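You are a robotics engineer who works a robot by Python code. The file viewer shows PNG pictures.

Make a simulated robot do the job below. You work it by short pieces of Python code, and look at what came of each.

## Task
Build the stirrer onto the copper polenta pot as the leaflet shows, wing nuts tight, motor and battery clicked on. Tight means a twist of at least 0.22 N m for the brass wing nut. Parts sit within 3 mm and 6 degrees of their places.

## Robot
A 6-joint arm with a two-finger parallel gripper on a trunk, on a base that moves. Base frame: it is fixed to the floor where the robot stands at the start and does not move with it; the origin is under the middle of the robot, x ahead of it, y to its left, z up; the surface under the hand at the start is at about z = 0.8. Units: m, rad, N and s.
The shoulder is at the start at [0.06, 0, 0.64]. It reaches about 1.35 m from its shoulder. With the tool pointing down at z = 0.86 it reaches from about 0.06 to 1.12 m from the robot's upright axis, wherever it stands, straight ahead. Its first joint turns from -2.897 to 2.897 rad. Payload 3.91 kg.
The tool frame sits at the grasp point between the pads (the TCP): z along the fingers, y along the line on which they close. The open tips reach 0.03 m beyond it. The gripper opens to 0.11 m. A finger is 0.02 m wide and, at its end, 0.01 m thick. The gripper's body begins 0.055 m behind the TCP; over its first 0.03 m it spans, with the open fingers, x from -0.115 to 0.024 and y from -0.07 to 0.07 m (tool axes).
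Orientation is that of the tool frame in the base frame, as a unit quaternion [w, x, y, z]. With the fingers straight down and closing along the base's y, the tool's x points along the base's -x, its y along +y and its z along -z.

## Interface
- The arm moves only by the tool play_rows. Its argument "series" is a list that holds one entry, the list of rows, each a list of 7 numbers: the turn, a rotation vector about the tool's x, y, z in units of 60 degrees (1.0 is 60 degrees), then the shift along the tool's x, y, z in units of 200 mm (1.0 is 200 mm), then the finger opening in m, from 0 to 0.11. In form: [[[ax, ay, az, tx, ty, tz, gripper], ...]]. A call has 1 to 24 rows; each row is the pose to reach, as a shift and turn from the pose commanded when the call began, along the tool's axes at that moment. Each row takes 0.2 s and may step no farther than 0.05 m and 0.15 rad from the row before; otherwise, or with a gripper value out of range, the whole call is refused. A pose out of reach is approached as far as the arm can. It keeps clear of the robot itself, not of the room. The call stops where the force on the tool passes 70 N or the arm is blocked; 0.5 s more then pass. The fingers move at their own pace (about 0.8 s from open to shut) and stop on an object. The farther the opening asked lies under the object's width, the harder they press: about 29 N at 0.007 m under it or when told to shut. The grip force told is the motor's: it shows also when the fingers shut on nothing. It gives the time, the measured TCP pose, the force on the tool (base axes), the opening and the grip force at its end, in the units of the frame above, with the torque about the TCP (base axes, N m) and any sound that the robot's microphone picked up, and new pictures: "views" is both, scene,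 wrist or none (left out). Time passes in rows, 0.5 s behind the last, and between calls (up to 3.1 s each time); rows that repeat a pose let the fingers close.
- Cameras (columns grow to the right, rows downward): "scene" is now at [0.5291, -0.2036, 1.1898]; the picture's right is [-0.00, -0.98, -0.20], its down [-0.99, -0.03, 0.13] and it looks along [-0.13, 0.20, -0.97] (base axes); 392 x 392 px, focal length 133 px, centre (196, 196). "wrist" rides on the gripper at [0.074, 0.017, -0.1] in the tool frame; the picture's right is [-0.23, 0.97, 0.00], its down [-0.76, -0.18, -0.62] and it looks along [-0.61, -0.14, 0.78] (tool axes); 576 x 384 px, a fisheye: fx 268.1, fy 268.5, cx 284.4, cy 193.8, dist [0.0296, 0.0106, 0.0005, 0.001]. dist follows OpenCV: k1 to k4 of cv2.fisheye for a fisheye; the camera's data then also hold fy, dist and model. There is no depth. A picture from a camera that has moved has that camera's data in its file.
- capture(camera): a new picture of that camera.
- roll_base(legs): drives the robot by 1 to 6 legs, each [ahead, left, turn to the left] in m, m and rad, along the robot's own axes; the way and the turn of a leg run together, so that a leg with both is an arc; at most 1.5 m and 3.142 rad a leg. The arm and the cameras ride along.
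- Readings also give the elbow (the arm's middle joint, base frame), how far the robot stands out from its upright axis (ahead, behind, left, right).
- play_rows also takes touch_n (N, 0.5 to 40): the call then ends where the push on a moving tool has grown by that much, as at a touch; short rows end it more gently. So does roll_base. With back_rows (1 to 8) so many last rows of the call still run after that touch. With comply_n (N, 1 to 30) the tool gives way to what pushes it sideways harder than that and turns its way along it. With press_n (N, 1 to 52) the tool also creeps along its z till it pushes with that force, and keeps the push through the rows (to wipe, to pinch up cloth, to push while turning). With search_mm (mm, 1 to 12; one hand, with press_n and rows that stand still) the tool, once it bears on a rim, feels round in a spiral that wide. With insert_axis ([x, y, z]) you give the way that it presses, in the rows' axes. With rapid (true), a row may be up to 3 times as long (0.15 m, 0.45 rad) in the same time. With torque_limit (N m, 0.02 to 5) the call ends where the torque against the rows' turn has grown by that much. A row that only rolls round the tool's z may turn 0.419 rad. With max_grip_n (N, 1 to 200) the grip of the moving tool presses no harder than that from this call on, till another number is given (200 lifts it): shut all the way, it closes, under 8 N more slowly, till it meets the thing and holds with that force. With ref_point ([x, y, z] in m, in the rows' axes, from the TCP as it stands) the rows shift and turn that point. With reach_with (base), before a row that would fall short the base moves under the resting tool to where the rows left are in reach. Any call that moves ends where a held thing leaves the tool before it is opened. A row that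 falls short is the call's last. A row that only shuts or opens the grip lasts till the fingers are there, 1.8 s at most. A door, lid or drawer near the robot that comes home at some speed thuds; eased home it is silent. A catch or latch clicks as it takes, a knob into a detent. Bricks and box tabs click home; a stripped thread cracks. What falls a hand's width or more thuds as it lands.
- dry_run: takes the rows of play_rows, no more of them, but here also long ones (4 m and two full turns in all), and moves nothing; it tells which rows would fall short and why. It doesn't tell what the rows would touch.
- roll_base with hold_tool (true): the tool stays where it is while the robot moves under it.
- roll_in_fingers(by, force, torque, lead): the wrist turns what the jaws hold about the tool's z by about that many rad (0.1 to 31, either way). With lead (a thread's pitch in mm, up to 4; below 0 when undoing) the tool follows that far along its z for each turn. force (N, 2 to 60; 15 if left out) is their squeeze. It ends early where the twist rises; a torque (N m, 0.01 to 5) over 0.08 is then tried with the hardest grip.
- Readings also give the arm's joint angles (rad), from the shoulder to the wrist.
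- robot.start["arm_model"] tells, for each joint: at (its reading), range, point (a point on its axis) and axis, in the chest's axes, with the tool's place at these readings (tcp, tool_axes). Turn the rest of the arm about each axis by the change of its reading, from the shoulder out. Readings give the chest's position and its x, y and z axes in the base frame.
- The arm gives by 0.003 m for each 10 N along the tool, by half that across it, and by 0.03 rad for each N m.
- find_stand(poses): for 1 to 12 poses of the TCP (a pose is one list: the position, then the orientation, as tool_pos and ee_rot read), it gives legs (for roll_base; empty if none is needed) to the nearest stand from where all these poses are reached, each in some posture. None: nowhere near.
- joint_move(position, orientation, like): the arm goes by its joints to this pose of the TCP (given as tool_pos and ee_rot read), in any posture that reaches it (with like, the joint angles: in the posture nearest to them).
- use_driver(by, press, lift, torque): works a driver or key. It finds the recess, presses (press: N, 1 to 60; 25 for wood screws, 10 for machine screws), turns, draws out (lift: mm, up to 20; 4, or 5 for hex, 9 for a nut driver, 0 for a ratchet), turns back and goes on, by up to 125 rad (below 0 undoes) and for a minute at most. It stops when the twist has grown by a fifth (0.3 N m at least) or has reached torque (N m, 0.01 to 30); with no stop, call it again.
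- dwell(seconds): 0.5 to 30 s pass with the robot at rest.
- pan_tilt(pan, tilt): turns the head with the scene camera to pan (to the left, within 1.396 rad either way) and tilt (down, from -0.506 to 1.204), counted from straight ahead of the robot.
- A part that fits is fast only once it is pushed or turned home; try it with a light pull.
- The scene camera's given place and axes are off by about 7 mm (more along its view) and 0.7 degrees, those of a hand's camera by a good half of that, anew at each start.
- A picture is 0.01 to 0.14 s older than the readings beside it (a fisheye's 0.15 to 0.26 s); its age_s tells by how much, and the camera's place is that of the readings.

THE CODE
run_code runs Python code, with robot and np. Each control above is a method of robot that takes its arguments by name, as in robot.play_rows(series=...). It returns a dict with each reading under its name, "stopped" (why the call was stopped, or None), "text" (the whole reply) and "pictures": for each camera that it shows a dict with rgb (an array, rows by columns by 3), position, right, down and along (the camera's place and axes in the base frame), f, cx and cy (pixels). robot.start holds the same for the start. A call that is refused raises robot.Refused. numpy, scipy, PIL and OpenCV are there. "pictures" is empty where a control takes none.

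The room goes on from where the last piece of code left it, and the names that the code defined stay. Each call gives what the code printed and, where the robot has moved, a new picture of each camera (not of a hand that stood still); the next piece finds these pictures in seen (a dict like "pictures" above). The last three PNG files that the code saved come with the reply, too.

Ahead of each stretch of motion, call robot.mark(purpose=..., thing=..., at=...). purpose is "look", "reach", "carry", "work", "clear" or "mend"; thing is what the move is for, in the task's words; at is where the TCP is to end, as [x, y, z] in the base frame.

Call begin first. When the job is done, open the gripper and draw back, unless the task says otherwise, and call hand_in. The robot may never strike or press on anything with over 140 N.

Request:
begin()

```text
The code runs in /workdir/runs/start0.
time_s: 0.0
tool_pos: [0.4319, -0.2236, 1.1589]
ee_rot: [-0.001, 0.0, 1.0, 0.0]
ft_force: [1.2, 0.1, 0.2]
torque: [-0.01, 0.01, 0.01]
width: 0.11
grip_force: 0.0
joint angles: [0.543, -0.246, 0.0, 1.646, 0.0, 1.742, -0.543]
elbow: [-0.0235, 0.0525, 1.2259]
robot x, y, heading: [0.0009, -0.0003, -0.0]
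stands out: [0.554, 0.305, 0.305, 0.305]
chest position: [0.0616, 0.0006, 0.6392]
chest axes: [[1.0, 0.0, -0.0016], [0.0, 1.0, 0.0004], [0.0016, -0.0004, 1.0]]
head pan, tilt: [0.199, 0.127]
at 0 s; pictures: scene, wrist
```

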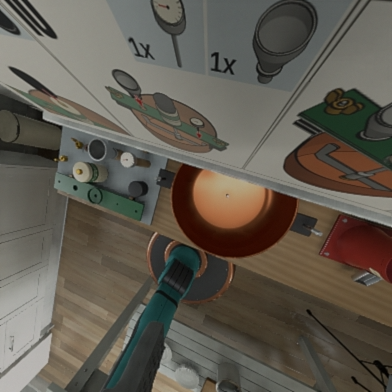

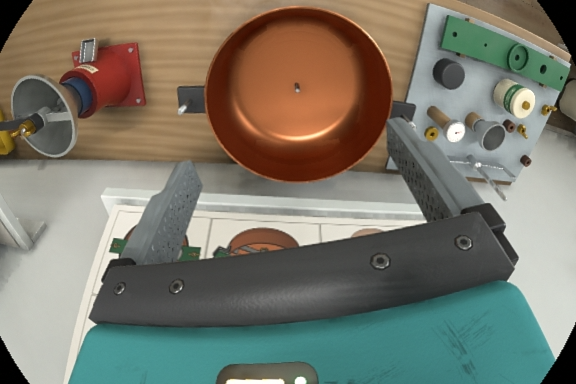

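```python
import pprint
s=robot.start
for k,v in s.items():
    if k!='pictures': print(k, v)
for c,p in s['pictures'].items():
    print(c,{k:(v if k!='rgb' else v.shape) for k,v in p.items()})
print([m for m in dir(robot) if not m.startswith('_')])
from PIL import Image
for c,p in s['pictures'].items():
    im=Image.fromarray(p['rgb']); im.resize((im.width*3,im.height*3),Image.LANCZOS).save(f'{c}0.png')
```

```text
stopped None
text time_s: 0.0
tool_pos: [0.4319, -0.2236, 1.1589]
ee_rot: [-0.001, 0.0, 1.0, 0.0]
ft_force: [1.2, 0.1, 0.2]
torque: [-0.01, 0.01, 0.01]
width: 0.11
grip_force: 0.0
joint angles: [0.543, -0.246, 0.0, 1.646, 0.0, 1.742, -0.543]
elbow: [-0.0235, 0.0525, 1.2259]
robot x, y, heading: [0.0009, -0.0003, -0.0]
stands out: [0.554, 0.305, 0.305, 0.305]
chest position: [0.0616, 0.0006, 0.6392]
chest axes: [[1.0, 0.0, -0.0016], [0.0, 1.0, 0.0004], [0.0016, -0.0004, 1.0]]
head pan, tilt: [0.199, 0.127]
time_s 0.0
tool_pos [0.4319, -0.2236, 1.1589]
ee_rot [-0.001, 0.0, 1.0, 0.0]
ft_force [1.2, 0.1, 0.2]
torque [-0.01, 0.01, 0.01]
width 0.11
grip_force 0.0
joint angles [0.543, -0.246, 0.0, 1.646, 0.0, 1.742, -0.543]
elbow [-0.0235, 0.0525, 1.2259]
robot x, y, heading [0.0009, -0.0003, -0.0]
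stands out [0.554, 0.305, 0.305, 0.305]
chest position [0.0616, 0.0006, 0.6392]
chest axes [[1.0, 0.0, -0.0016], [0.0, 1.0, 0.0004], [0.0016, -0.0004, 1.0]]
head pan, tilt [0.199, 0.127]
arm_model {'at': [0.5428, -0.24627, 0.0, 1.64619, 0.00035, 1.74114, -0.5428], 'range': [[-2.86234, 2.86234], [-1.46608, 2.05949], [0.0, 0.0], [0.03491, 2.56563], [-2.86234, 2.86234], [-2.00713, 2.00713], [-3.00197, 3.00197]], 'point': [[-0.0008, 0.0002, -0.1494], [-0.0011, 0.0003, 0.0006], [-0.0385, 0.0227, 0.173], [-0.0873, 0.052, 0.5867], [0.0536, -0.0331, 0.6623], [0.3675, -0.2224, 0.7261], [0.3676, -0.2225, 0.6561]], 'axis': [[0.0016, -0.0004, -1.0], [0.5165, 0.8563, 0.0005], [0.0, 0.0, 0.0], [0.5165, 0.8563, 0.0005], [0.8435, -0.5089, 0.1716], [0.5165, 0.8563, 0.0008], [0.0022, -0.0004, -1.0]], 'slides': [False, False, False, False, False, False, False], 'tcp': [0.3679, -0.2225, 0.5211], 'tool_axes': [[-1.0, 0.0, -0.0022], [0.0, 1.0, -0.0004], [0.0022, -0.0004, -1.0]]}
scene {'position': array([ 0.5291, -0.2036,  1.1898]), 'right': array([-2.000e-04, -9.802e-01, -1.981e-01]), 'down': array([-0.9917, -0.0252,  0.1259]), 'along': array([-0.1284,  0.1964, -0.9721]), 'f': 132.6, 'cx': 196.0, 'cy': 196.0, 'age_s': 0.035, 'rgb': (392, 392, 3)}
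wrist {'position': array([ 0.3568, -0.2073,  1.2591]), 'right': array([2.278e-01, 9.737e-01, 7.000e-04]), 'down': array([ 0.7616, -0.1787,  0.6229]), 'along': array([ 0.6067, -0.1413, -0.7823]), 'f': 268.1, 'cx': 284.4, 'cy': 193.8, 'fy': 268.5, 'dist': array([0.0296, 0.0106, 0.0005, 0.001 ]), 'model': 'fisheye', 'age_s': 0.237, 'rgb': (384, 576, 3)}
['Refused', 'start']
at 0 s; pictures: scene0.png, wrist0.png
```

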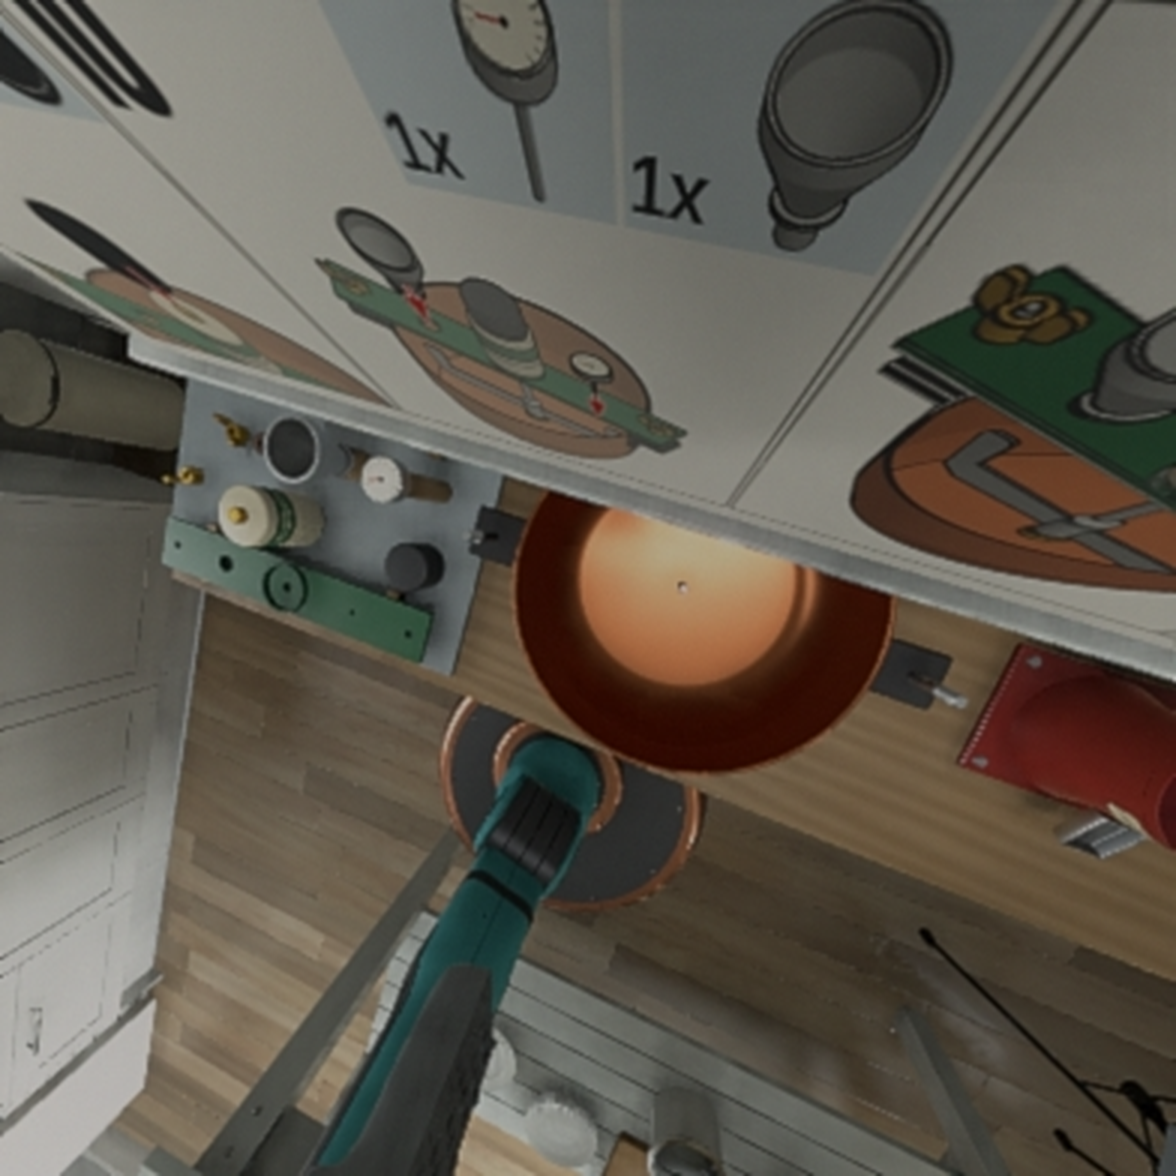

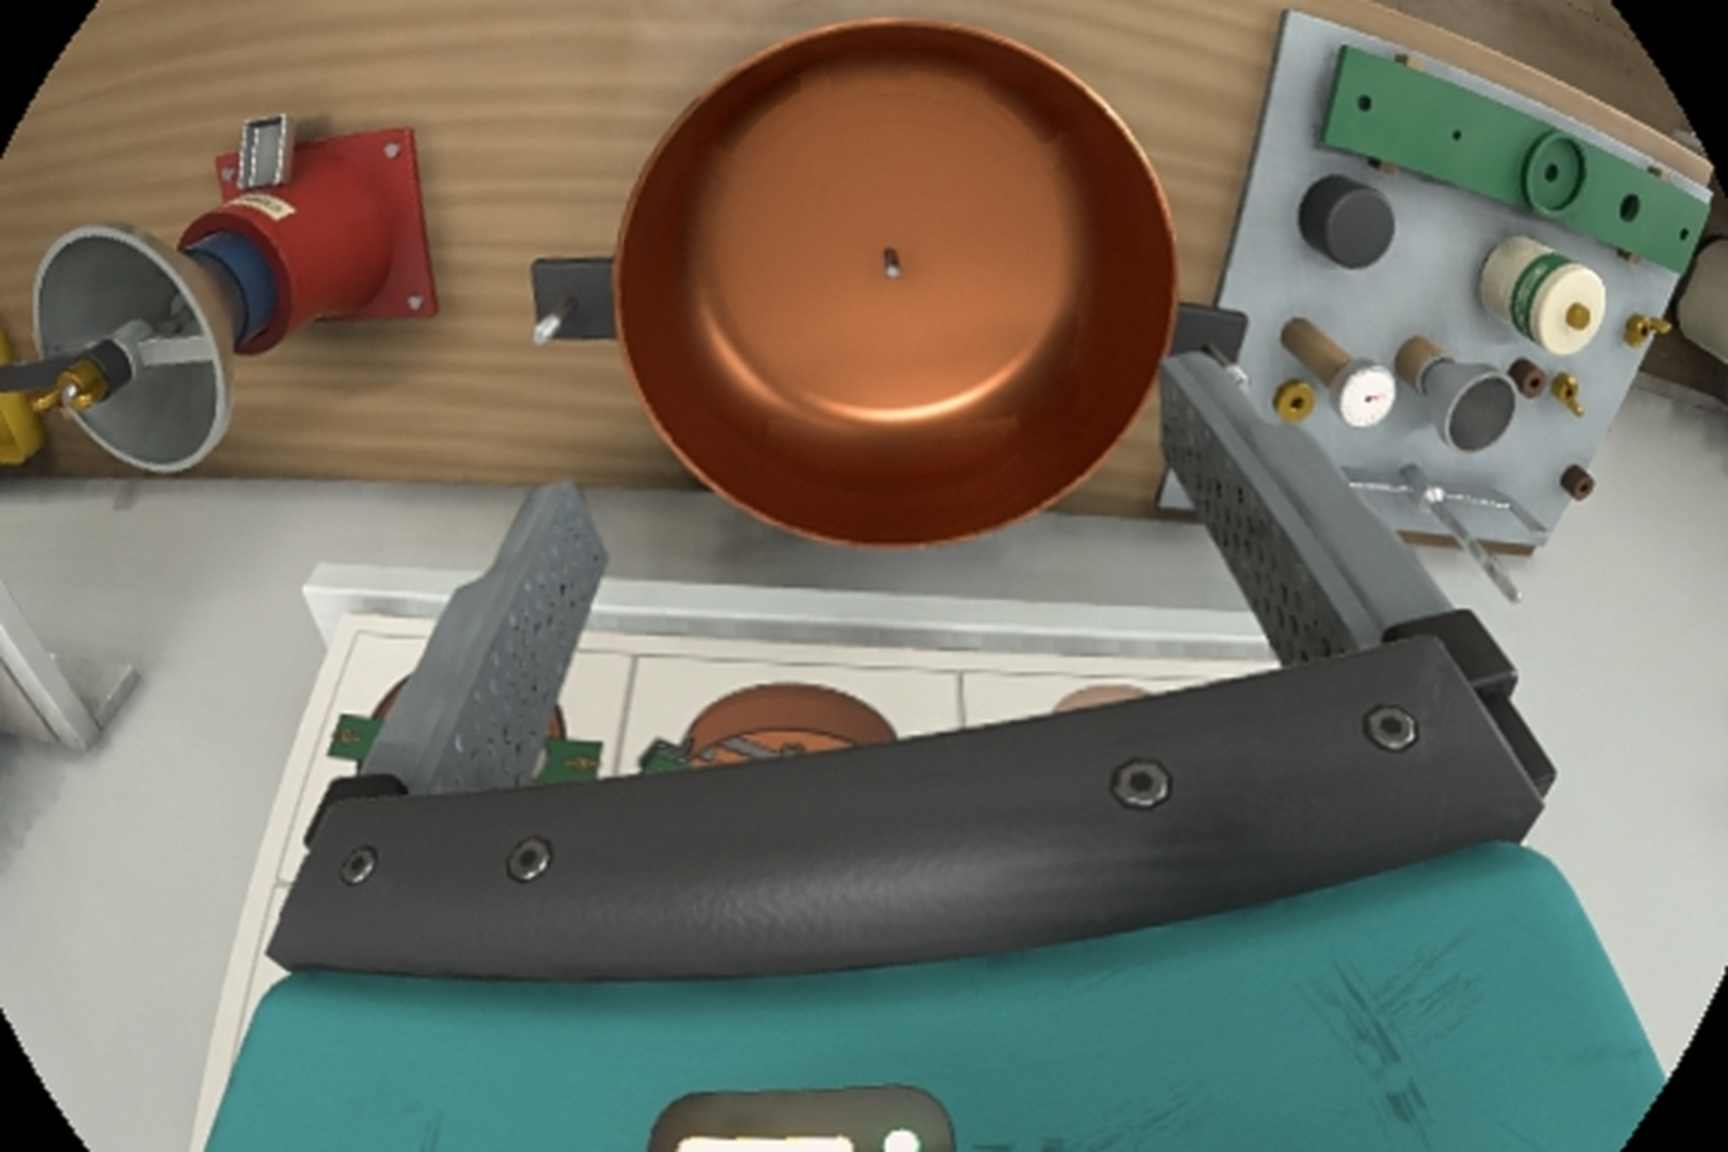

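```python
import cv2
from scipy.spatial.transform import Rotation as Rot
np.set_printoptions(precision=4,suppress=True)
def ray(p,u,v):
    if p.get('model')=='fisheye':
        x=(u-p['cx'])/p['f']; y=(v-p['cy'])/p['fy']; td=np.hypot(x,y); k=p['dist']; t=td
        for _ in range(20):
            t-= (t*(1+k[0]*t**2+k[1]*t**4+k[2]*t**6+k[3]*t**8)-td)/(1+3*k[0]*t**2+5*k[1]*t**4+7*k[2]*t**6+9*k[3]*t**8)
        s_=np.sin(t)/max(td,1e-9); d=np.array([x*s_,y*s_,np.cos(t)])
    else:
        d=np.array([(u-p['cx'])/p['f'],(v-p['cy'])/p['f'],1.]); d/=np.linalg.norm(d)
    return d[0]*p['right']+d[1]*p['down']+d[2]*p['along']
def proj(p,X):
    X=np.asarray(X,float); d=X-p['position']
    x=d@p['right'];y=d@p['down'];z=d@p['along']
    if p.get('model')=='fisheye':
        r=np.hypot(x,y); t=np.arctan2(r,z);k=p['dist']; td=t*(1+k[0]*t**2+k[1]*t**4+k[2]*t**6+k[3]*t**8)
        r=np.maximum(r,1e-9)
        return np.stack([p['cx']+p['f']*td*x/r,p['cy']+p['fy']*td*y/r],-1)
    z=np.where(z>1e-6,z,1e-6)
    return np.stack([p['cx']+p['f']*x/z,p['cy']+p['f']*y/z],-1)
def onz(p,u,v,z):
    d=ray(p,u,v); return p['position']+d*(z-p['position'][2])/d[2]
def tri(obs):
    A=np.zeros((3,3));b=np.zeros(3)
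    for p,u,v in obs:
        d=ray(p,u,v);M=np.eye(3)-np.outer(d,d);A+=M;b+=M@p['position']
    X=np.linalg.solve(A,b)
    return X,[np.round(proj(p,X)-[u,v],1).tolist() for p,u,v in obs]
S0=s['pictures']['scene'];W0=s['pictures']['wrist']
def t3(a,b): return tri([(S0,(a[0]+.5)/3-.5,(a[1]+.5)/3-.5),(W0,(b[0]+.5)/3-.5,(b[1]+.5)/3-.5)])
for n,a,b in [('div1',(730,505),(635,655)),('div2',(400,405),(960,675)),('pin',(683,587),(893,270)),('studR',(960,703),(541,333)),('studL',(476,540),(1240,378)),('thermo',(381,479),(1367,398)),('motor top',(236,514),(1580,317)),('bridge c',(286,588),(1551,173)),('bridge h1',(408,634),(1364,103)),('bridge h2',(178,545),(1684,233)),('redscrew',(1035,661),(415,301)),('redscrew2',(980,762),(391,150))]:
    print(n,*t3(a,b))
```

```text
div1 [ 0.5116 -0.2574  1.1012] [[72.9, 40.8], [56.8, 9.7]]
div2 [ 0.5213 -0.1966  1.1368] [[72.0, 63.6], [28.5, 32.2]]
pin [ 0.4853 -0.2157  0.8274] [[-0.1, -0.0], [-0.2, 0.0]]
studR [ 0.4382 -0.3637  0.9429] [[0.3, -0.0], [0.2, -0.2]]
studL [ 0.528  -0.0701  0.9384] [[-2.0, -0.3], [-2.8, -0.5]]
thermo [0.5778 0.0344 0.8919] [[-0.7, -0.2], [-0.8, -0.4]]
motor top [0.5523 0.2116 0.8734] [[-0.6, -0.2], [-0.6, -0.4]]
bridge c [0.4733 0.2167 0.8241] [[-0.1, -0.1], [-0.2, -0.1]]
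bridge h1 [0.4274 0.0681 0.8223] [[-0.2, -0.1], [-0.4, -0.1]]
bridge h2 [0.5206 0.3759 0.8169] [[-0.2, -0.1], [-0.2, -0.2]]
redscrew [ 0.4268 -0.5073  0.8003] [[1.0, -0.0], [0.7, -0.6]]
redscrew2 [ 0.3337 -0.4778  0.802 ] [[1.3, 0.2], [1.2, -0.8]]
at 0 s; pictures: none, as the robot has not moved
```

```python
print(t3((730,505),(960,675)))
robot.mark(purpose="look",thing="leaflet",at=list(s['tool_pos']))
r=robot.pan_tilt(pan=0.0,tilt=-0.5)
print(r['text'])
p=r['pictures']['scene'];S1=p
print({k:v for k,v in p.items() if k!='rgb'})
def save(p,name,sc=3,box=None):
    im=Image.fromarray(p['rgb'])
    if box: im=im.crop(box)
    im.resize((int(im.width*sc),int(im.height*sc)),Image.LANCZOS).save(name)
save(p,'a.png')
```

```text
(array([ 0.5371, -0.2168,  1.0829]), [[-1.9, 0.2], [-1.4, 0.5]])
time_s: 1.4
tool_pos: [0.432, -0.2234, 1.1588]
ee_rot: [-0.001, 0.0, 1.0, 0.0]
ft_force: [-0.9, 0.6, 0.4]
torque: [-0.02, 0.02, 0.04]
width: 0.11
grip_force: 0.1
joint angles: [0.543, -0.246, 0.0, 1.646, 0.0, 1.742, -0.543]
elbow: [-0.0235, 0.0525, 1.2259]
robot x, y, heading: [0.0009, -0.0003, -0.0]
stands out: [0.595, 0.305, 0.305, 0.305]
chest position: [0.0615, 0.0006, 0.6392]
chest axes: [[1.0, 0.0, -0.0016], [0.0, 1.0, 0.0004], [0.0016, -0.0004, 1.0]]
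head pan, tilt: [-0.002, -0.497]
{'position': array([ 0.5857, -0.2233,  1.2137]), 'right': array([ 0.0011, -1.    ,  0.001 ]), 'down': array([-0.8798, -0.0014, -0.4754]), 'along': array([ 0.4754, -0.0003, -0.8798]), 'f': 132.6, 'cx': 196.0, 'cy': 196.0, 'age_s': 0.029}
at 1 s; pictures: scene, wrist, a.png
```

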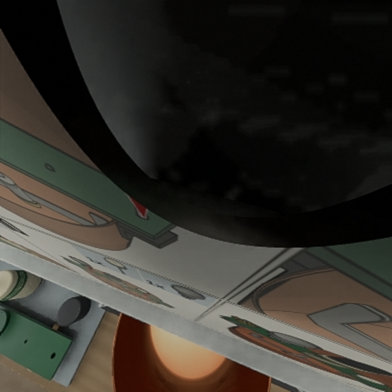

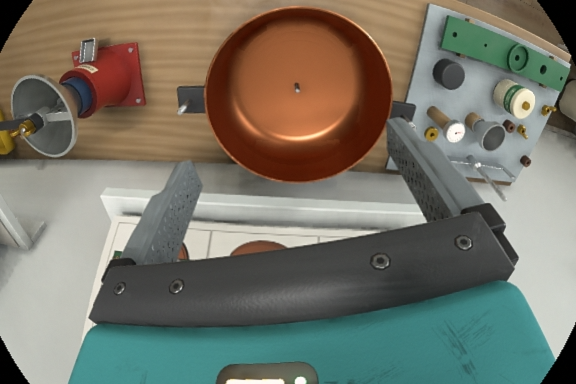

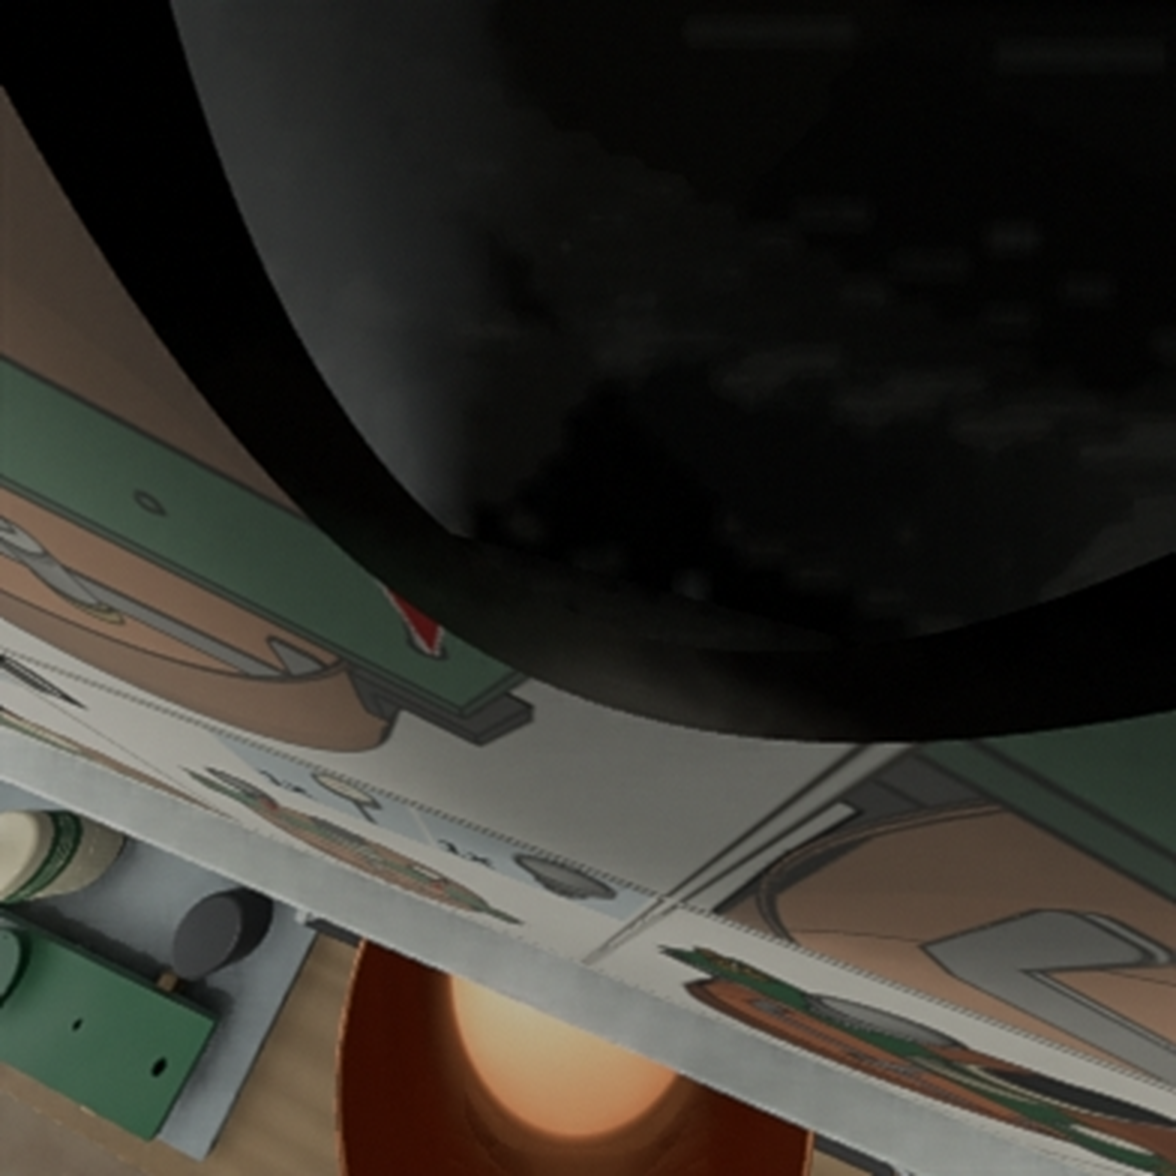

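```python
W1=seen['wrist']
a=Image.fromarray(W0['rgb']).crop((60,150,460,384)).resize((1200,702),Image.LANCZOS)
b=Image.fromarray(W1['rgb']).crop((60,150,460,384)).resize((1200,702),Image.LANCZOS)
c=Image.new('RGB',(1200,1404));c.paste(a,(0,0));c.paste(b,(0,702));c.save('a.png')
print({k:v for k,v in W1.items() if k!='rgb'})
```

```text
{'position': array([ 0.3569, -0.2072,  1.2589]), 'right': array([0.2268, 0.974 , 0.0005]), 'down': array([ 0.762 , -0.1778,  0.6226]), 'along': array([ 0.6065, -0.1408, -0.7825]), 'f': 268.1, 'cx': 284.4, 'cy': 193.8, 'fy': 268.5, 'dist': array([0.0296, 0.0106, 0.0005, 0.001 ]), 'model': 'fisheye', 'age_s': 0.231}
at 1 s; pictures: a.png
```

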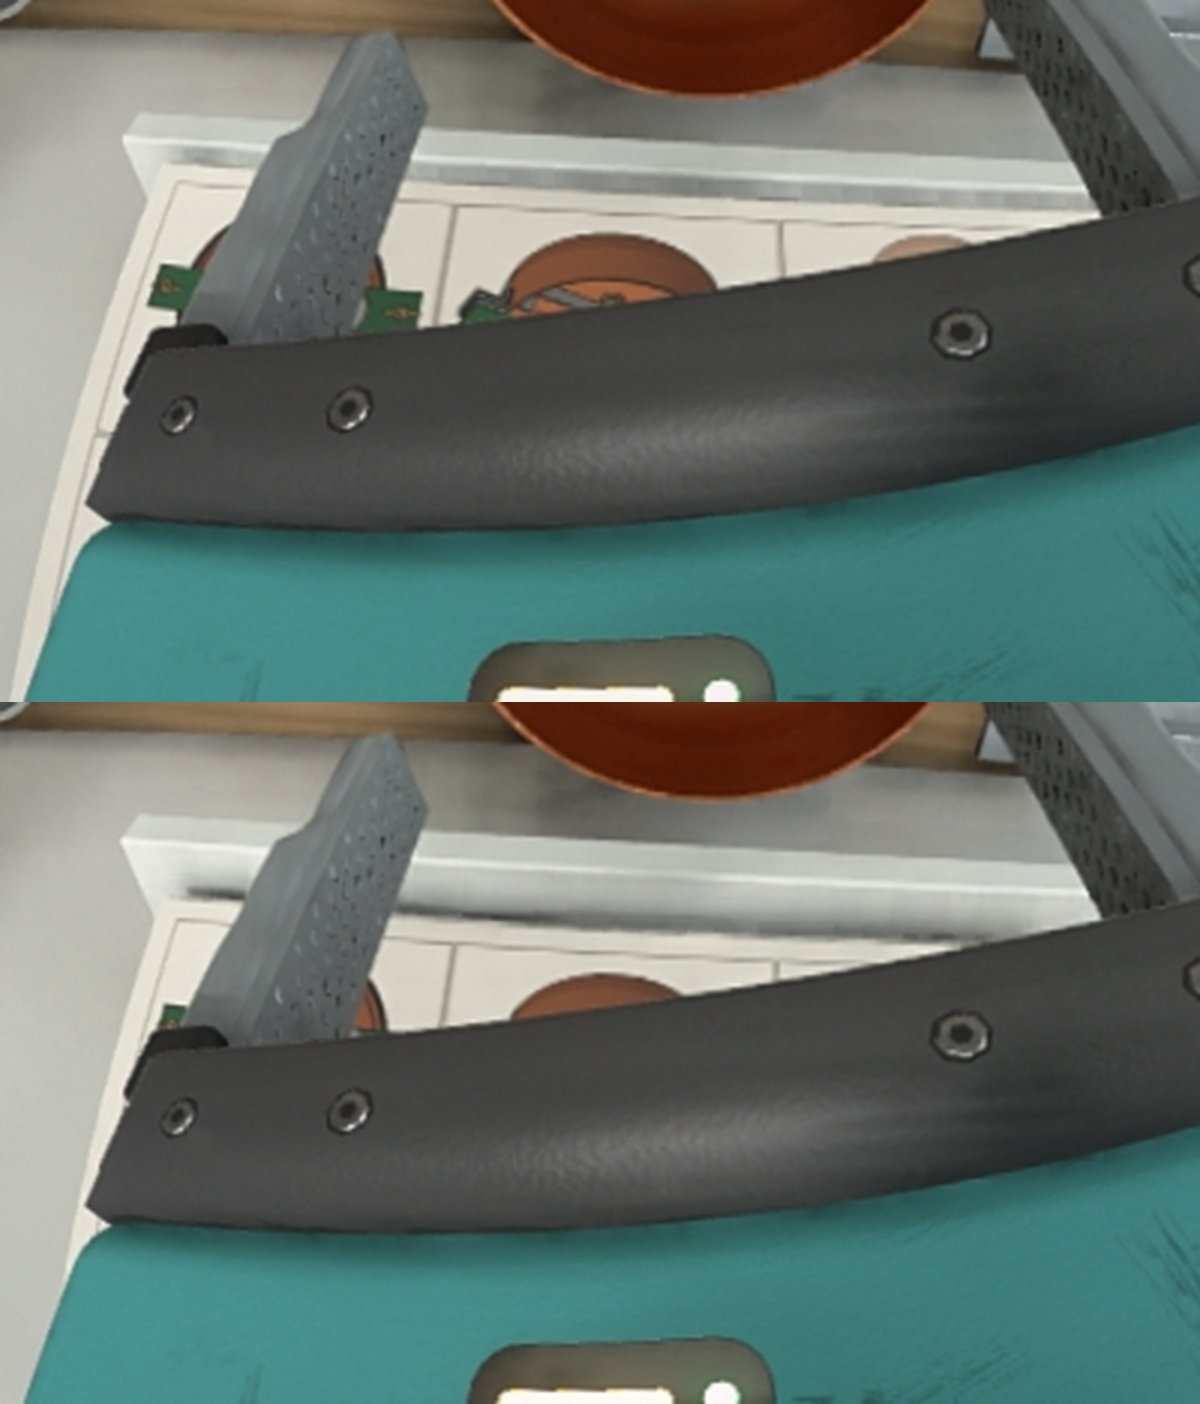

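```python
robot.mark(purpose="mend",thing="leaflet",at=list(s['tool_pos']))
r=robot.pan_tilt(pan=0.0,tilt=0.2)
print(r['text'])
p=r['pictures']['scene'];S2=p
print({k:v for k,v in p.items() if k!='rgb'})
save(p,'a.png')
```

```text
time_s: 2.9
tool_pos: [0.4322, -0.2236, 1.1589]
ee_rot: [-0.001, 0.0, 1.0, 0.0]
ft_force: [1.3, -0.2, 0.2]
torque: [-0.01, 0.05, 0.03]
width: 0.11
grip_force: 0.2
joint angles: [0.543, -0.246, 0.0, 1.646, 0.0, 1.742, -0.543]
elbow: [-0.0235, 0.0525, 1.2259]
robot x, y, heading: [0.0009, -0.0003, -0.0]
stands out: [0.552, 0.305, 0.305, 0.305]
chest position: [0.0616, 0.0006, 0.6392]
chest axes: [[1.0, 0.0, -0.0017], [0.0, 1.0, 0.0004], [0.0017, -0.0004, 1.0]]
head pan, tilt: [0.0, 0.201]
{'position': array([ 0.5219, -0.2236,  1.187 ]), 'right': array([ 0., -1.,  0.]), 'down': array([-0.9794,  0.    ,  0.2022]), 'along': array([-0.2022,  0.    , -0.9794]), 'f': 132.6, 'cx': 196.0, 'cy': 196.0, 'age_s': 0.039}
at 3 s; pictures: scene, wrist, a.png
```

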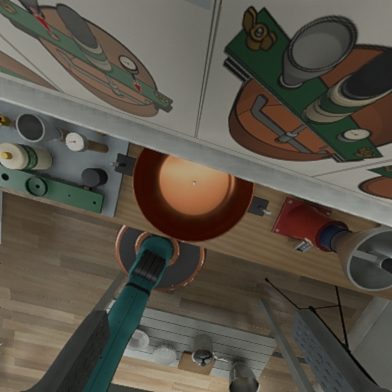

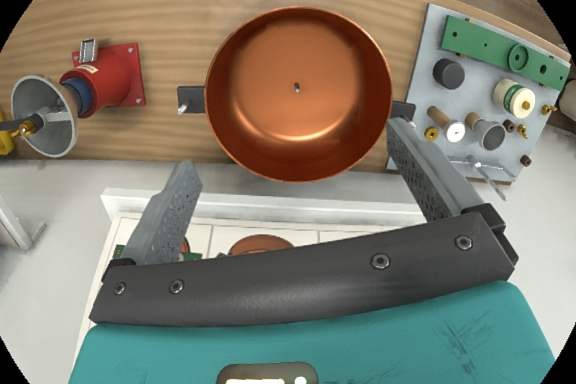

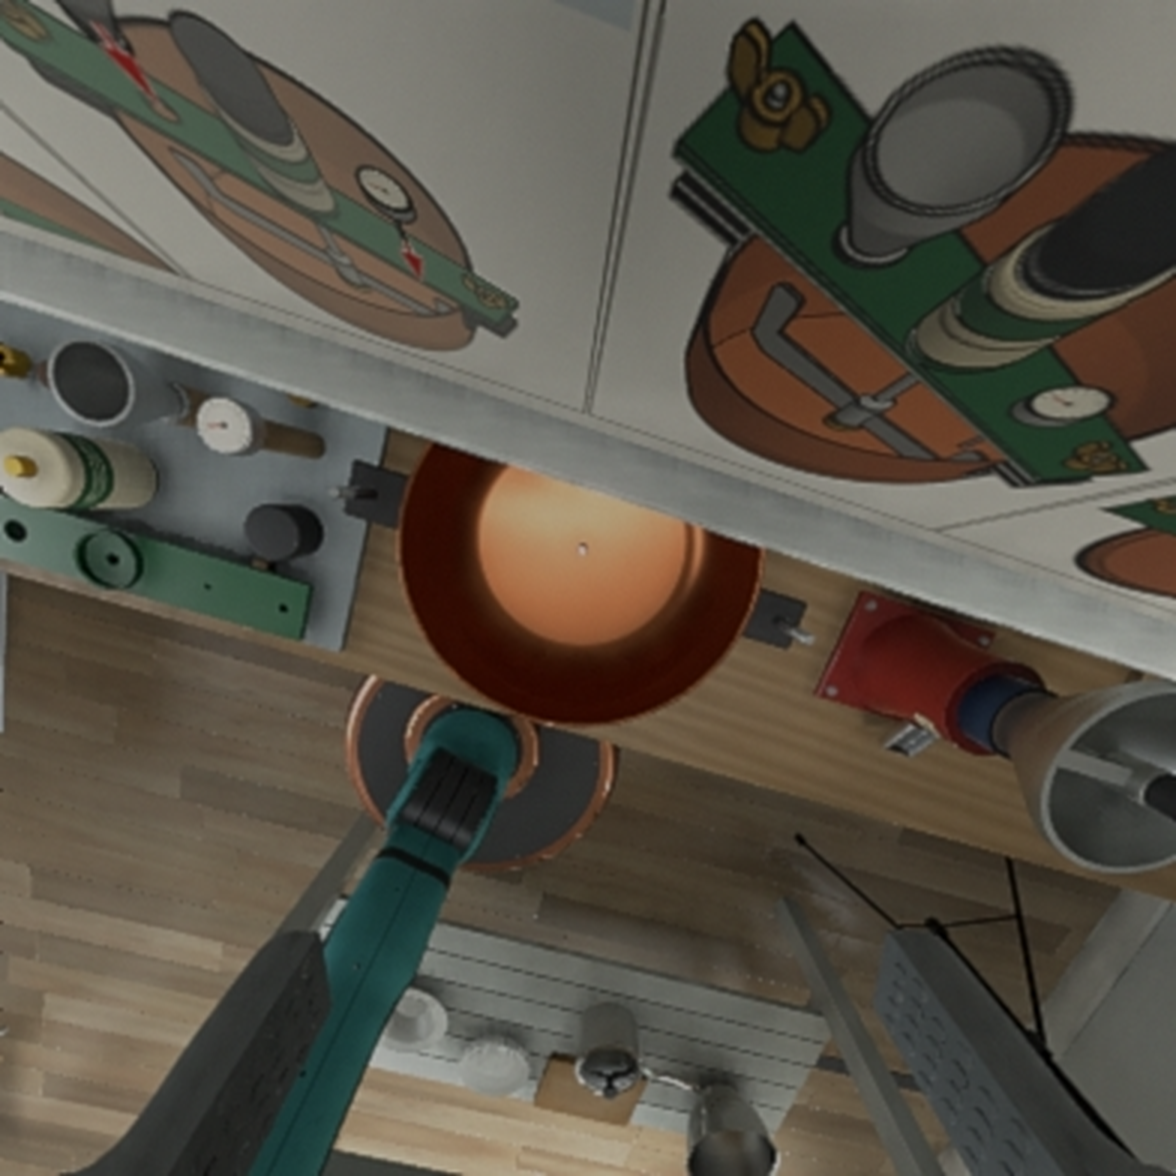

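```python
W2=seen['wrist']
def u3(a): return ((a[0]+.5)/3-.5,(a[1]+.5)/3-.5)
def plane(p,a,b):
    n=np.cross(ray(p,*u3(a)),ray(p,*u3(b)));n/=np.linalg.norm(n);return n,n@p['position']
pl=[plane(S0,(135,362),(1170,668)),plane(S1,(0,782),(1000,1205)),plane(S2,(0,300),(1170,680)),plane(W0,(320,563),(1250,610)),plane(W0,(305,588),(1262,640))]
for idx in [(0,3),(2,3),(0,4),(2,4),(1,4),(1,2)]:
    for y in (-0.35,-0.216,-0.05):
        A=np.array([pl[i][0] for i in idx]+[[0,1,0]]);b=np.array([pl[i][1] for i in idx]+[y])
        print(idx,np.linalg.solve(A,b))
print(tri([(S2,*u3((588,410))),(W2,318.5,231))]))
print(tri([(S2,*u3((935,529))),(W2,211,225))]))
save(W2,'a.png',6,(380,0,576,210))
```

```text
Traceback (most recent call last):
  File "code6", line 11
    print(tri([(S2,*u3((588,410))),(W2,318.5,231))]))
                                                 ^
SyntaxError: closing parenthesis ')' does not match opening parenthesis '['
at 3 s; pictures: none, as the robot has not moved
```

```python
W2=seen['wrist']
def u3(a): return ((a[0]+.5)/3-.5,(a[1]+.5)/3-.5)
def plane(p,a,b):
    n=np.cross(ray(p,*u3(a)),ray(p,*u3(b)));n/=np.linalg.norm(n);return n,n@p['position']
pl=[plane(S0,(135,362),(1170,668)),plane(S1,(0,782),(1000,1205)),plane(S2,(0,300),(1170,680)),plane(W0,(320,563),(1250,610)),plane(W0,(305,588),(1262,640))]
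for idx in [(0,3),(2,3),(0,4),(2,4),(1,4),(1,2)]:
    for y in (-0.35,-0.216,-0.05):
        A=np.array([pl[i][0] for i in idx]+[[0,1,0]]);b=np.array([pl[i][1] for i in idx]+[y])
        print(idx,np.linalg.solve(A,b))
print(tri([(S2,*u3((588,410))),(W2,318.5,231)]))
print(tri([(S2,*u3((935,529))),(W2,211,225)]))
save(W2,'a.png',6,(380,0,576,210))
```

```text
(0, 3) [ 0.4904 -0.35    1.0506]
(0, 3) [ 0.5311 -0.216   1.0505]
(0, 3) [ 0.5815 -0.05    1.0505]
(2, 3) [ 0.4869 -0.35    1.0547]
(2, 3) [ 0.5293 -0.216   1.0526]
(2, 3) [ 0.5818 -0.05    1.0502]
(0, 4) [ 0.4897 -0.35    1.0665]
(0, 4) [ 0.5304 -0.216   1.0672]
(0, 4) [ 0.5808 -0.05    1.0681]
(2, 4) [ 0.4864 -0.35    1.0702]
(2, 4) [ 0.5287 -0.216   1.0691]
(2, 4) [ 0.5811 -0.05    1.0677]
(1, 4) [ 0.4937 -0.35    1.0622]
(1, 4) [ 0.5342 -0.216   1.0631]
(1, 4) [ 0.5843 -0.05    1.0642]
(1, 2) [ 0.4873 -0.35    1.0442]
(1, 2) [ 0.5294 -0.216   1.0497]
(1, 2) [ 0.5816 -0.05    1.0564]
(array([ 0.5454, -0.2205,  1.0824]), [[-3.9, -0.3], [-2.9, 0.3]])
(array([ 0.5162, -0.3165,  1.0803]), [[1.3, -0.1], [0.6, -0.5]])
at 3 s; pictures: a.png
```

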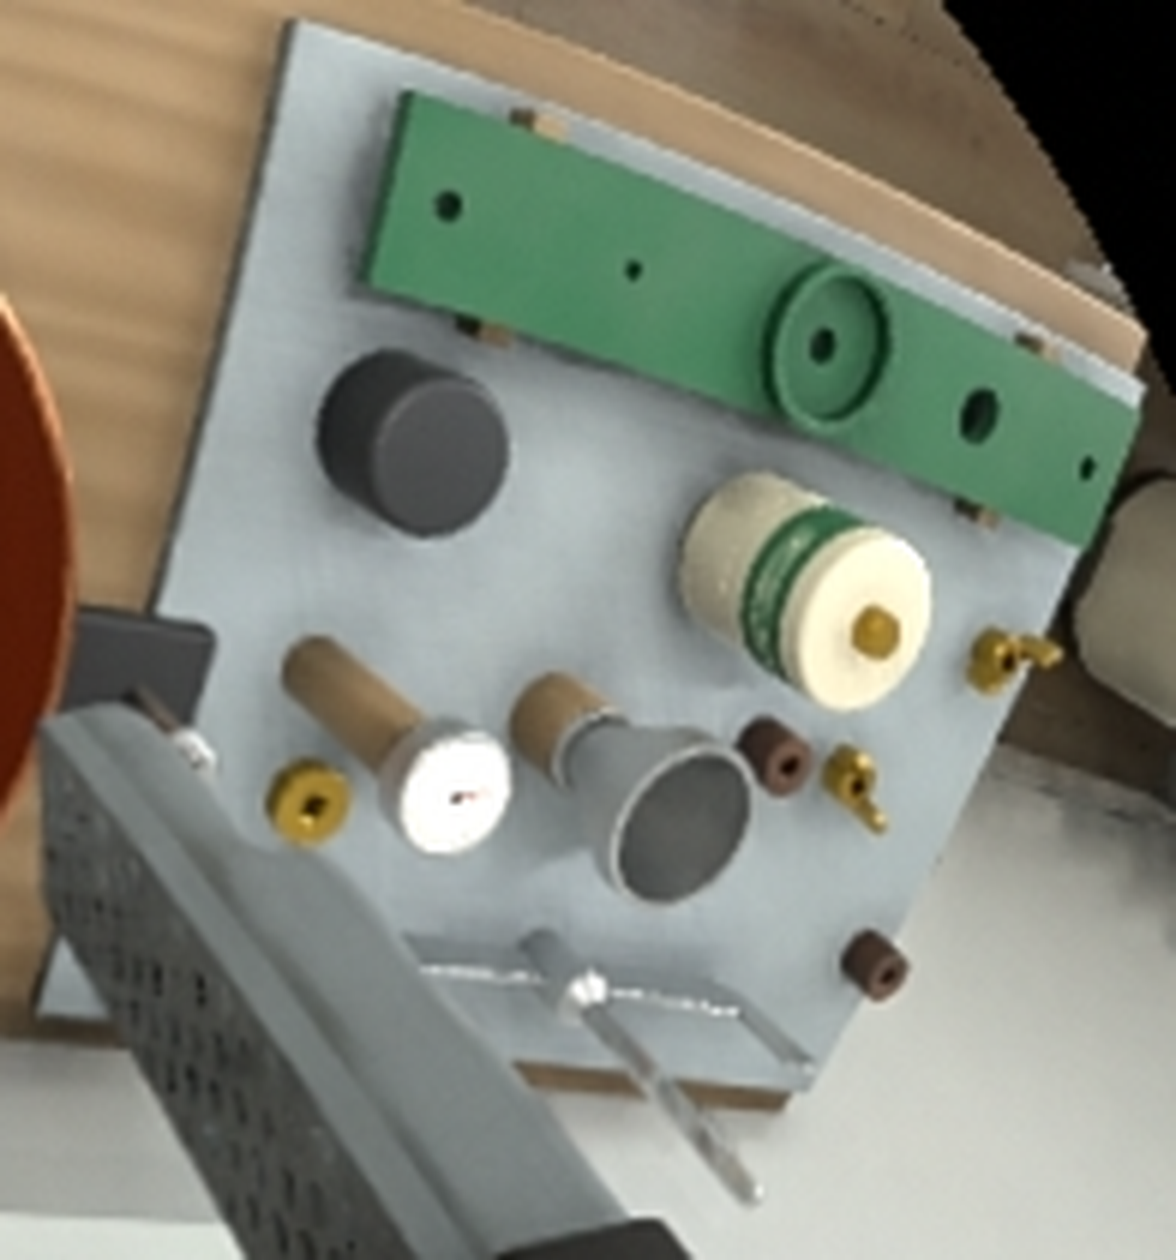

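```python
TH=np.radians(-17.0); O=np.array([0.4853,-0.2157,0.]); RT=Rot.from_euler('z',TH).as_matrix()
def B(u,v,z): return O+RT@np.array([u,v,z])
def T(X): return (np.asarray(X)-O)@RT
R0=np.diag([-1.,1,-1])
def RR(yaw,pitch,roll=0):
    return Rot.from_euler('z',TH+np.radians(yaw)).as_matrix()@Rot.from_euler('y',-np.radians(pitch)).as_matrix()@R0@Rot.from_euler('z',np.radians(roll)).as_matrix()
def q2R(q): return Rot.from_quat([q[1],q[2],q[3],q[0]]).as_matrix()
def R2q(R):
    q=Rot.from_matrix(R).as_quat();return [q[3],q[0],q[1],q[2]]
class St: pass
st=St(); st.p=np.array(r['tool_pos']); st.R=q2R(r['ee_rot']); st.g=0.11; st.r=r
def torows(poses):
    return [list(Rot.from_matrix(st.R.T@R).as_rotvec()/(np.pi/3))+list(st.R.T@(p-st.p)/0.2)+[float(g)] for p,R,g in poses]
def interp(wps,dp=0.04,da=0.13,ease=True,nmin=1):
    pts=[(st.p,st.R,st.g)]+[(np.array(p,float),R,g) for p,R,g in wps]
    L=[max(np.linalg.norm(b[0]-a[0])/dp,Rot.from_matrix(a[1].T@b[1]).magnitude()/da,1e-6) for a,b in zip(pts,pts[1:])]
    C=np.r_[0,np.cumsum(L)]
    n=max(int(np.ceil(C[-1]+(1.0 if ease else 0))),nmin)
    w=np.ones(n)
    if ease and n>=2: w[0]=.55;w[-1]=.45
    ss=np.cumsum(w)/w.sum()*C[-1]; out=[]
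    for x in ss:
        i=min(np.searchsorted(C,x-1e-9)-1,len(L)-1);i=max(i,0);f=min((x-C[i])/L[i],1);a,b=pts[i],pts[i+1]
        out.append((a[0]+f*(b[0]-a[0]),a[1]@Rot.from_rotvec(f*Rot.from_matrix(a[1].T@b[1]).as_rotvec()).as_matrix(),a[2]+f*(b[2]-a[2])))
    return out
def brief(r):
    print('t',r['time_s'],'T',T(r['tool_pos']),'F(T)',np.array(r['ft_force'])@RT,'tq',r['torque'],'w',r['width'],'gf',r['grip_force'],'q',r['joint angles'],'stopped',r['stopped'])
    std=('time_s','tool_pos','ee_rot','ft_force','torque:','width','grip_force','joint angles','elbow','robot x','stands out','chest','head pan')
    for l in r['text'].split('\n'):
        if not l.startswith(std): print('  >',l)
def play(poses,quiet=False,**kw):
    for i in range(0,len(poses),24):
        ch=poses[i:i+24]
        r=robot.play_rows(series=[torows(ch)],**kw); st.r=r
        st.p,st.R,st.g=ch[-1]
        if r['stopped'] or 'press_n' in kw or 'comply_n' in kw:
            st.p=np.array(r['tool_pos']);st.R=q2R(r['ee_rot'])
        if r['stopped']: break
    if not quiet or r['stopped']: brief(r)
    return r
def go(wps,dp=0.04,da=0.13,**kw): return play(interp(wps,dp,da),**kw)
def dry(poses): 
    return robot.dry_run(series=[torows(poses)])['text']
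def mark(p,t,at): robot.mark(purpose=p,thing=t,at=[float(x) for x in at])
tgt=B(-0.125,0,1.10)
ps=interp([(B(-0.09,-0.015,1.15),RR(10,8),.11),(tgt,RR(0,45),.11)])
print(dry(ps))
mark('look','leaflet',tgt)
play(ps)
r=robot.pan_tilt(pan=0.0,tilt=-0.48);brief(r)
S3=r['pictures']['scene'];print(T(S3['position']),S3['along']@RT)
save(S3,'a.png',4)
```

```text
every row is in reach
t 5.4 T [-0.1267  0.0005  1.0993] F(T) [-0.0719  0.9191 -0.2   ] tq [-0.02, 0.0, 0.0] w 0.11 gf 0.0 q [0.684, -0.656, 0.0, 2.115, 0.33, 0.96, -0.476] stopped None
  > joints allow a turn about the tool's z of: [3.491, -2.443]
t 6.9 T [-0.1266  0.0004  1.0993] F(T) [-0.1035 -0.3454 -0.4   ] tq [0.0, -0.02, -0.01] w 0.11 gf 0.1 q [0.684, -0.656, 0.0, 2.115, 0.33, 0.96, -0.476] stopped None
[-0.0573  0.0017  1.2463] [ 0.9541 -0.0021 -0.2993]
at 7 s; pictures: scene, wrist, a.png
```

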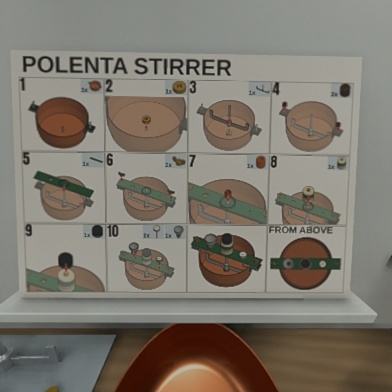

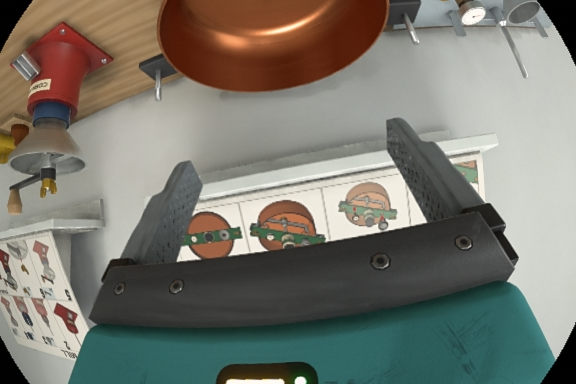

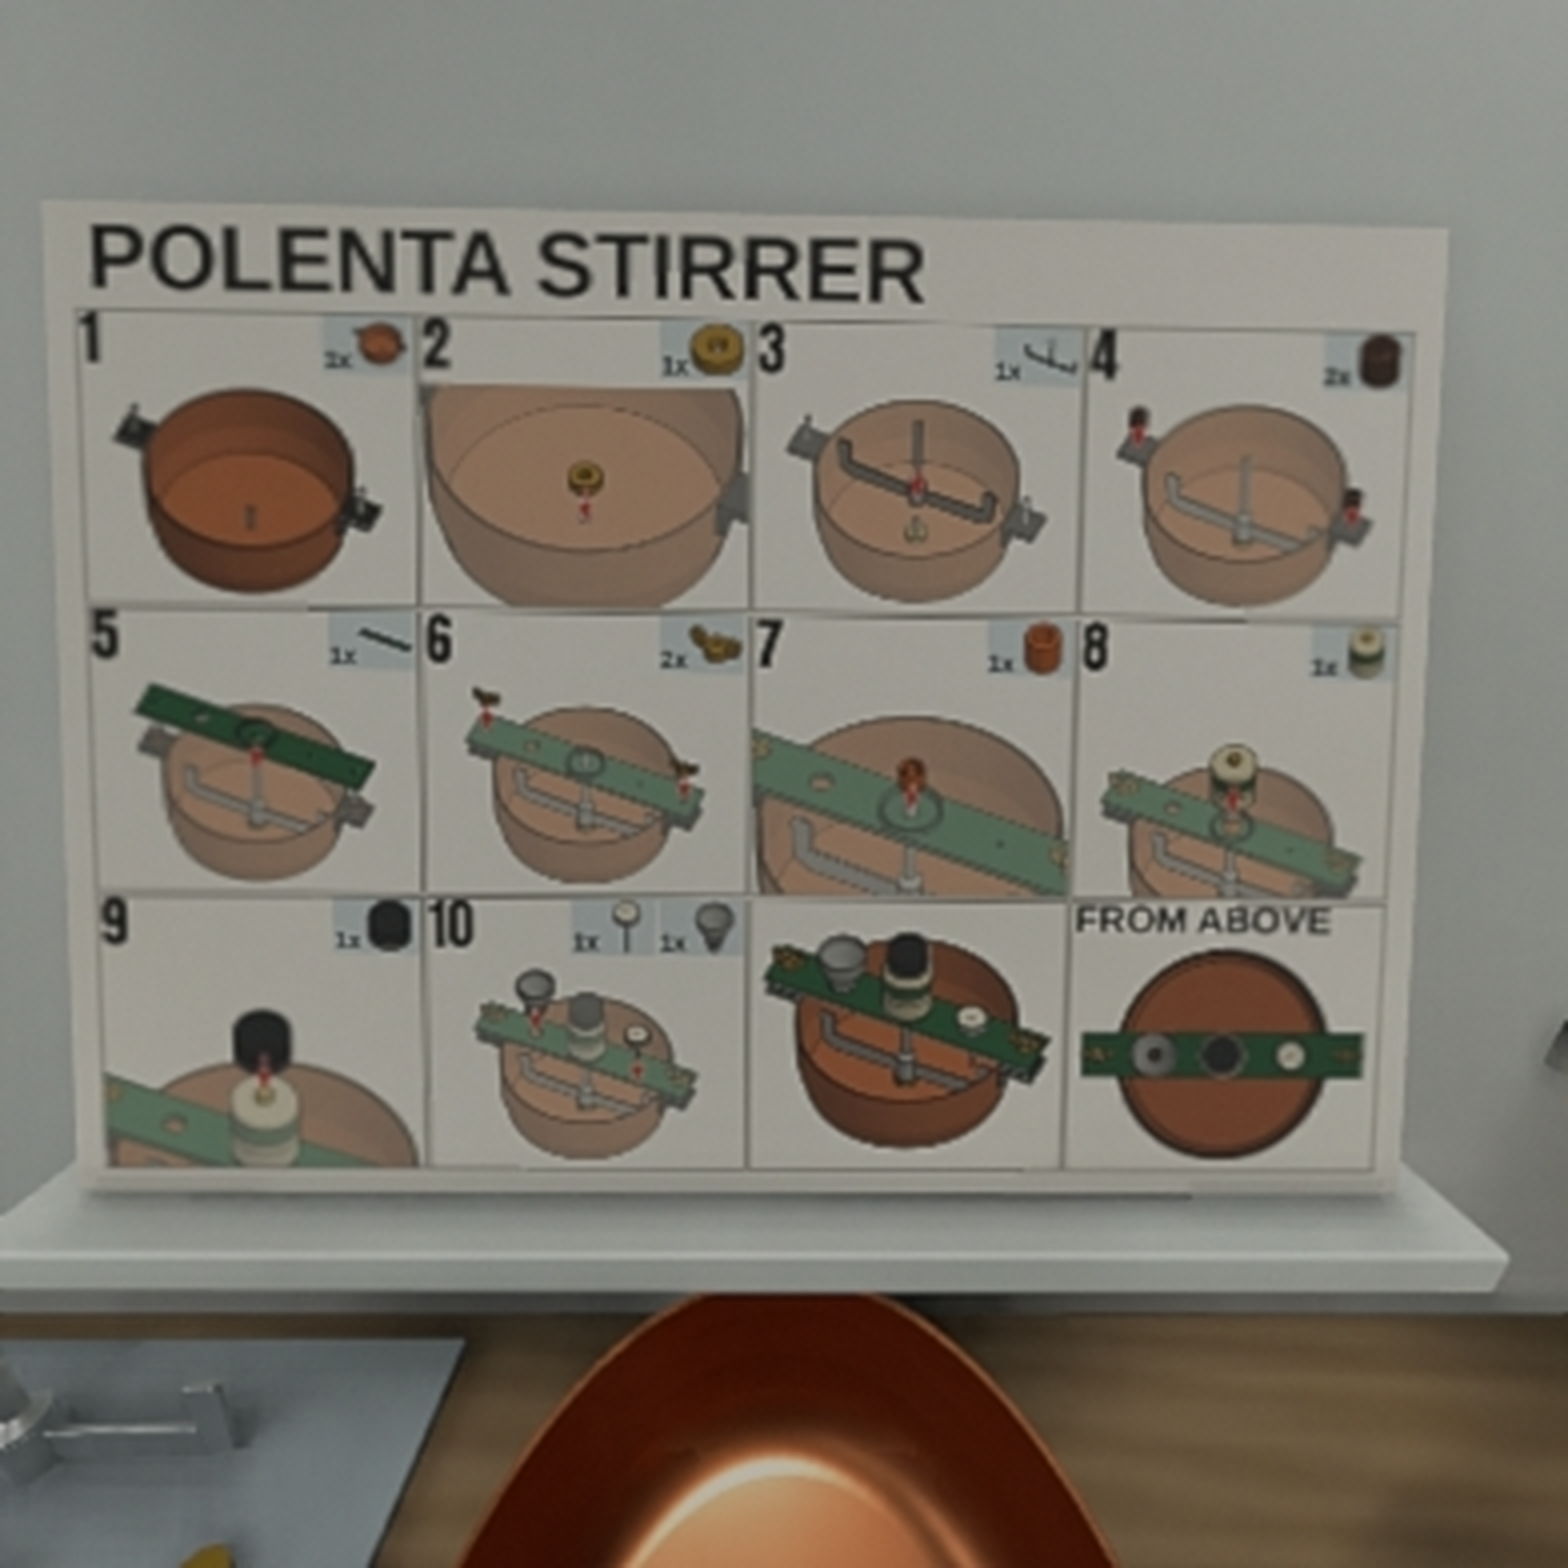

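```python
def cap(cam,n=4):
    ps=[robot.capture(camera=cam)['pictures'][cam] for _ in range(n)]
    p=dict(ps[-1]); p['rgb']=np.clip(np.mean([q['rgb'].astype(float) for q in ps],0)+.5,0,255).astype(np.uint8)
    for k in ('position','right','down','along'): p[k]=np.mean([q[k] for q in ps],0)
    return p
r=robot.capture(camera='scene');print(r['text'])
S3=cap('scene');W3=cap('wrist')
r=robot.capture(camera='scene');print(r['text'])
def save(p,name,sc=3,box=None,gain=1.0,gam=1.0):
    a=p['rgb'].astype(float)/255; a=np.clip(a**gam*gain,0,1)
    im=Image.fromarray((a*255).astype(np.uint8))
    if box: im=im.crop(box)
    im=im.resize((int(im.width*sc),int(im.height*sc)),Image.BICUBIC);im.save(name);return im
save(S3,'a.png',9,(15,75,190,228),1.5)
save(S3,'b.png',9,(185,75,360,228),1.5)
save(S3,'c.png',5,(15,220,360,300),1.5)
```

```text
taken
taken
at 7 s; pictures: a.png, b.png, c.png
```

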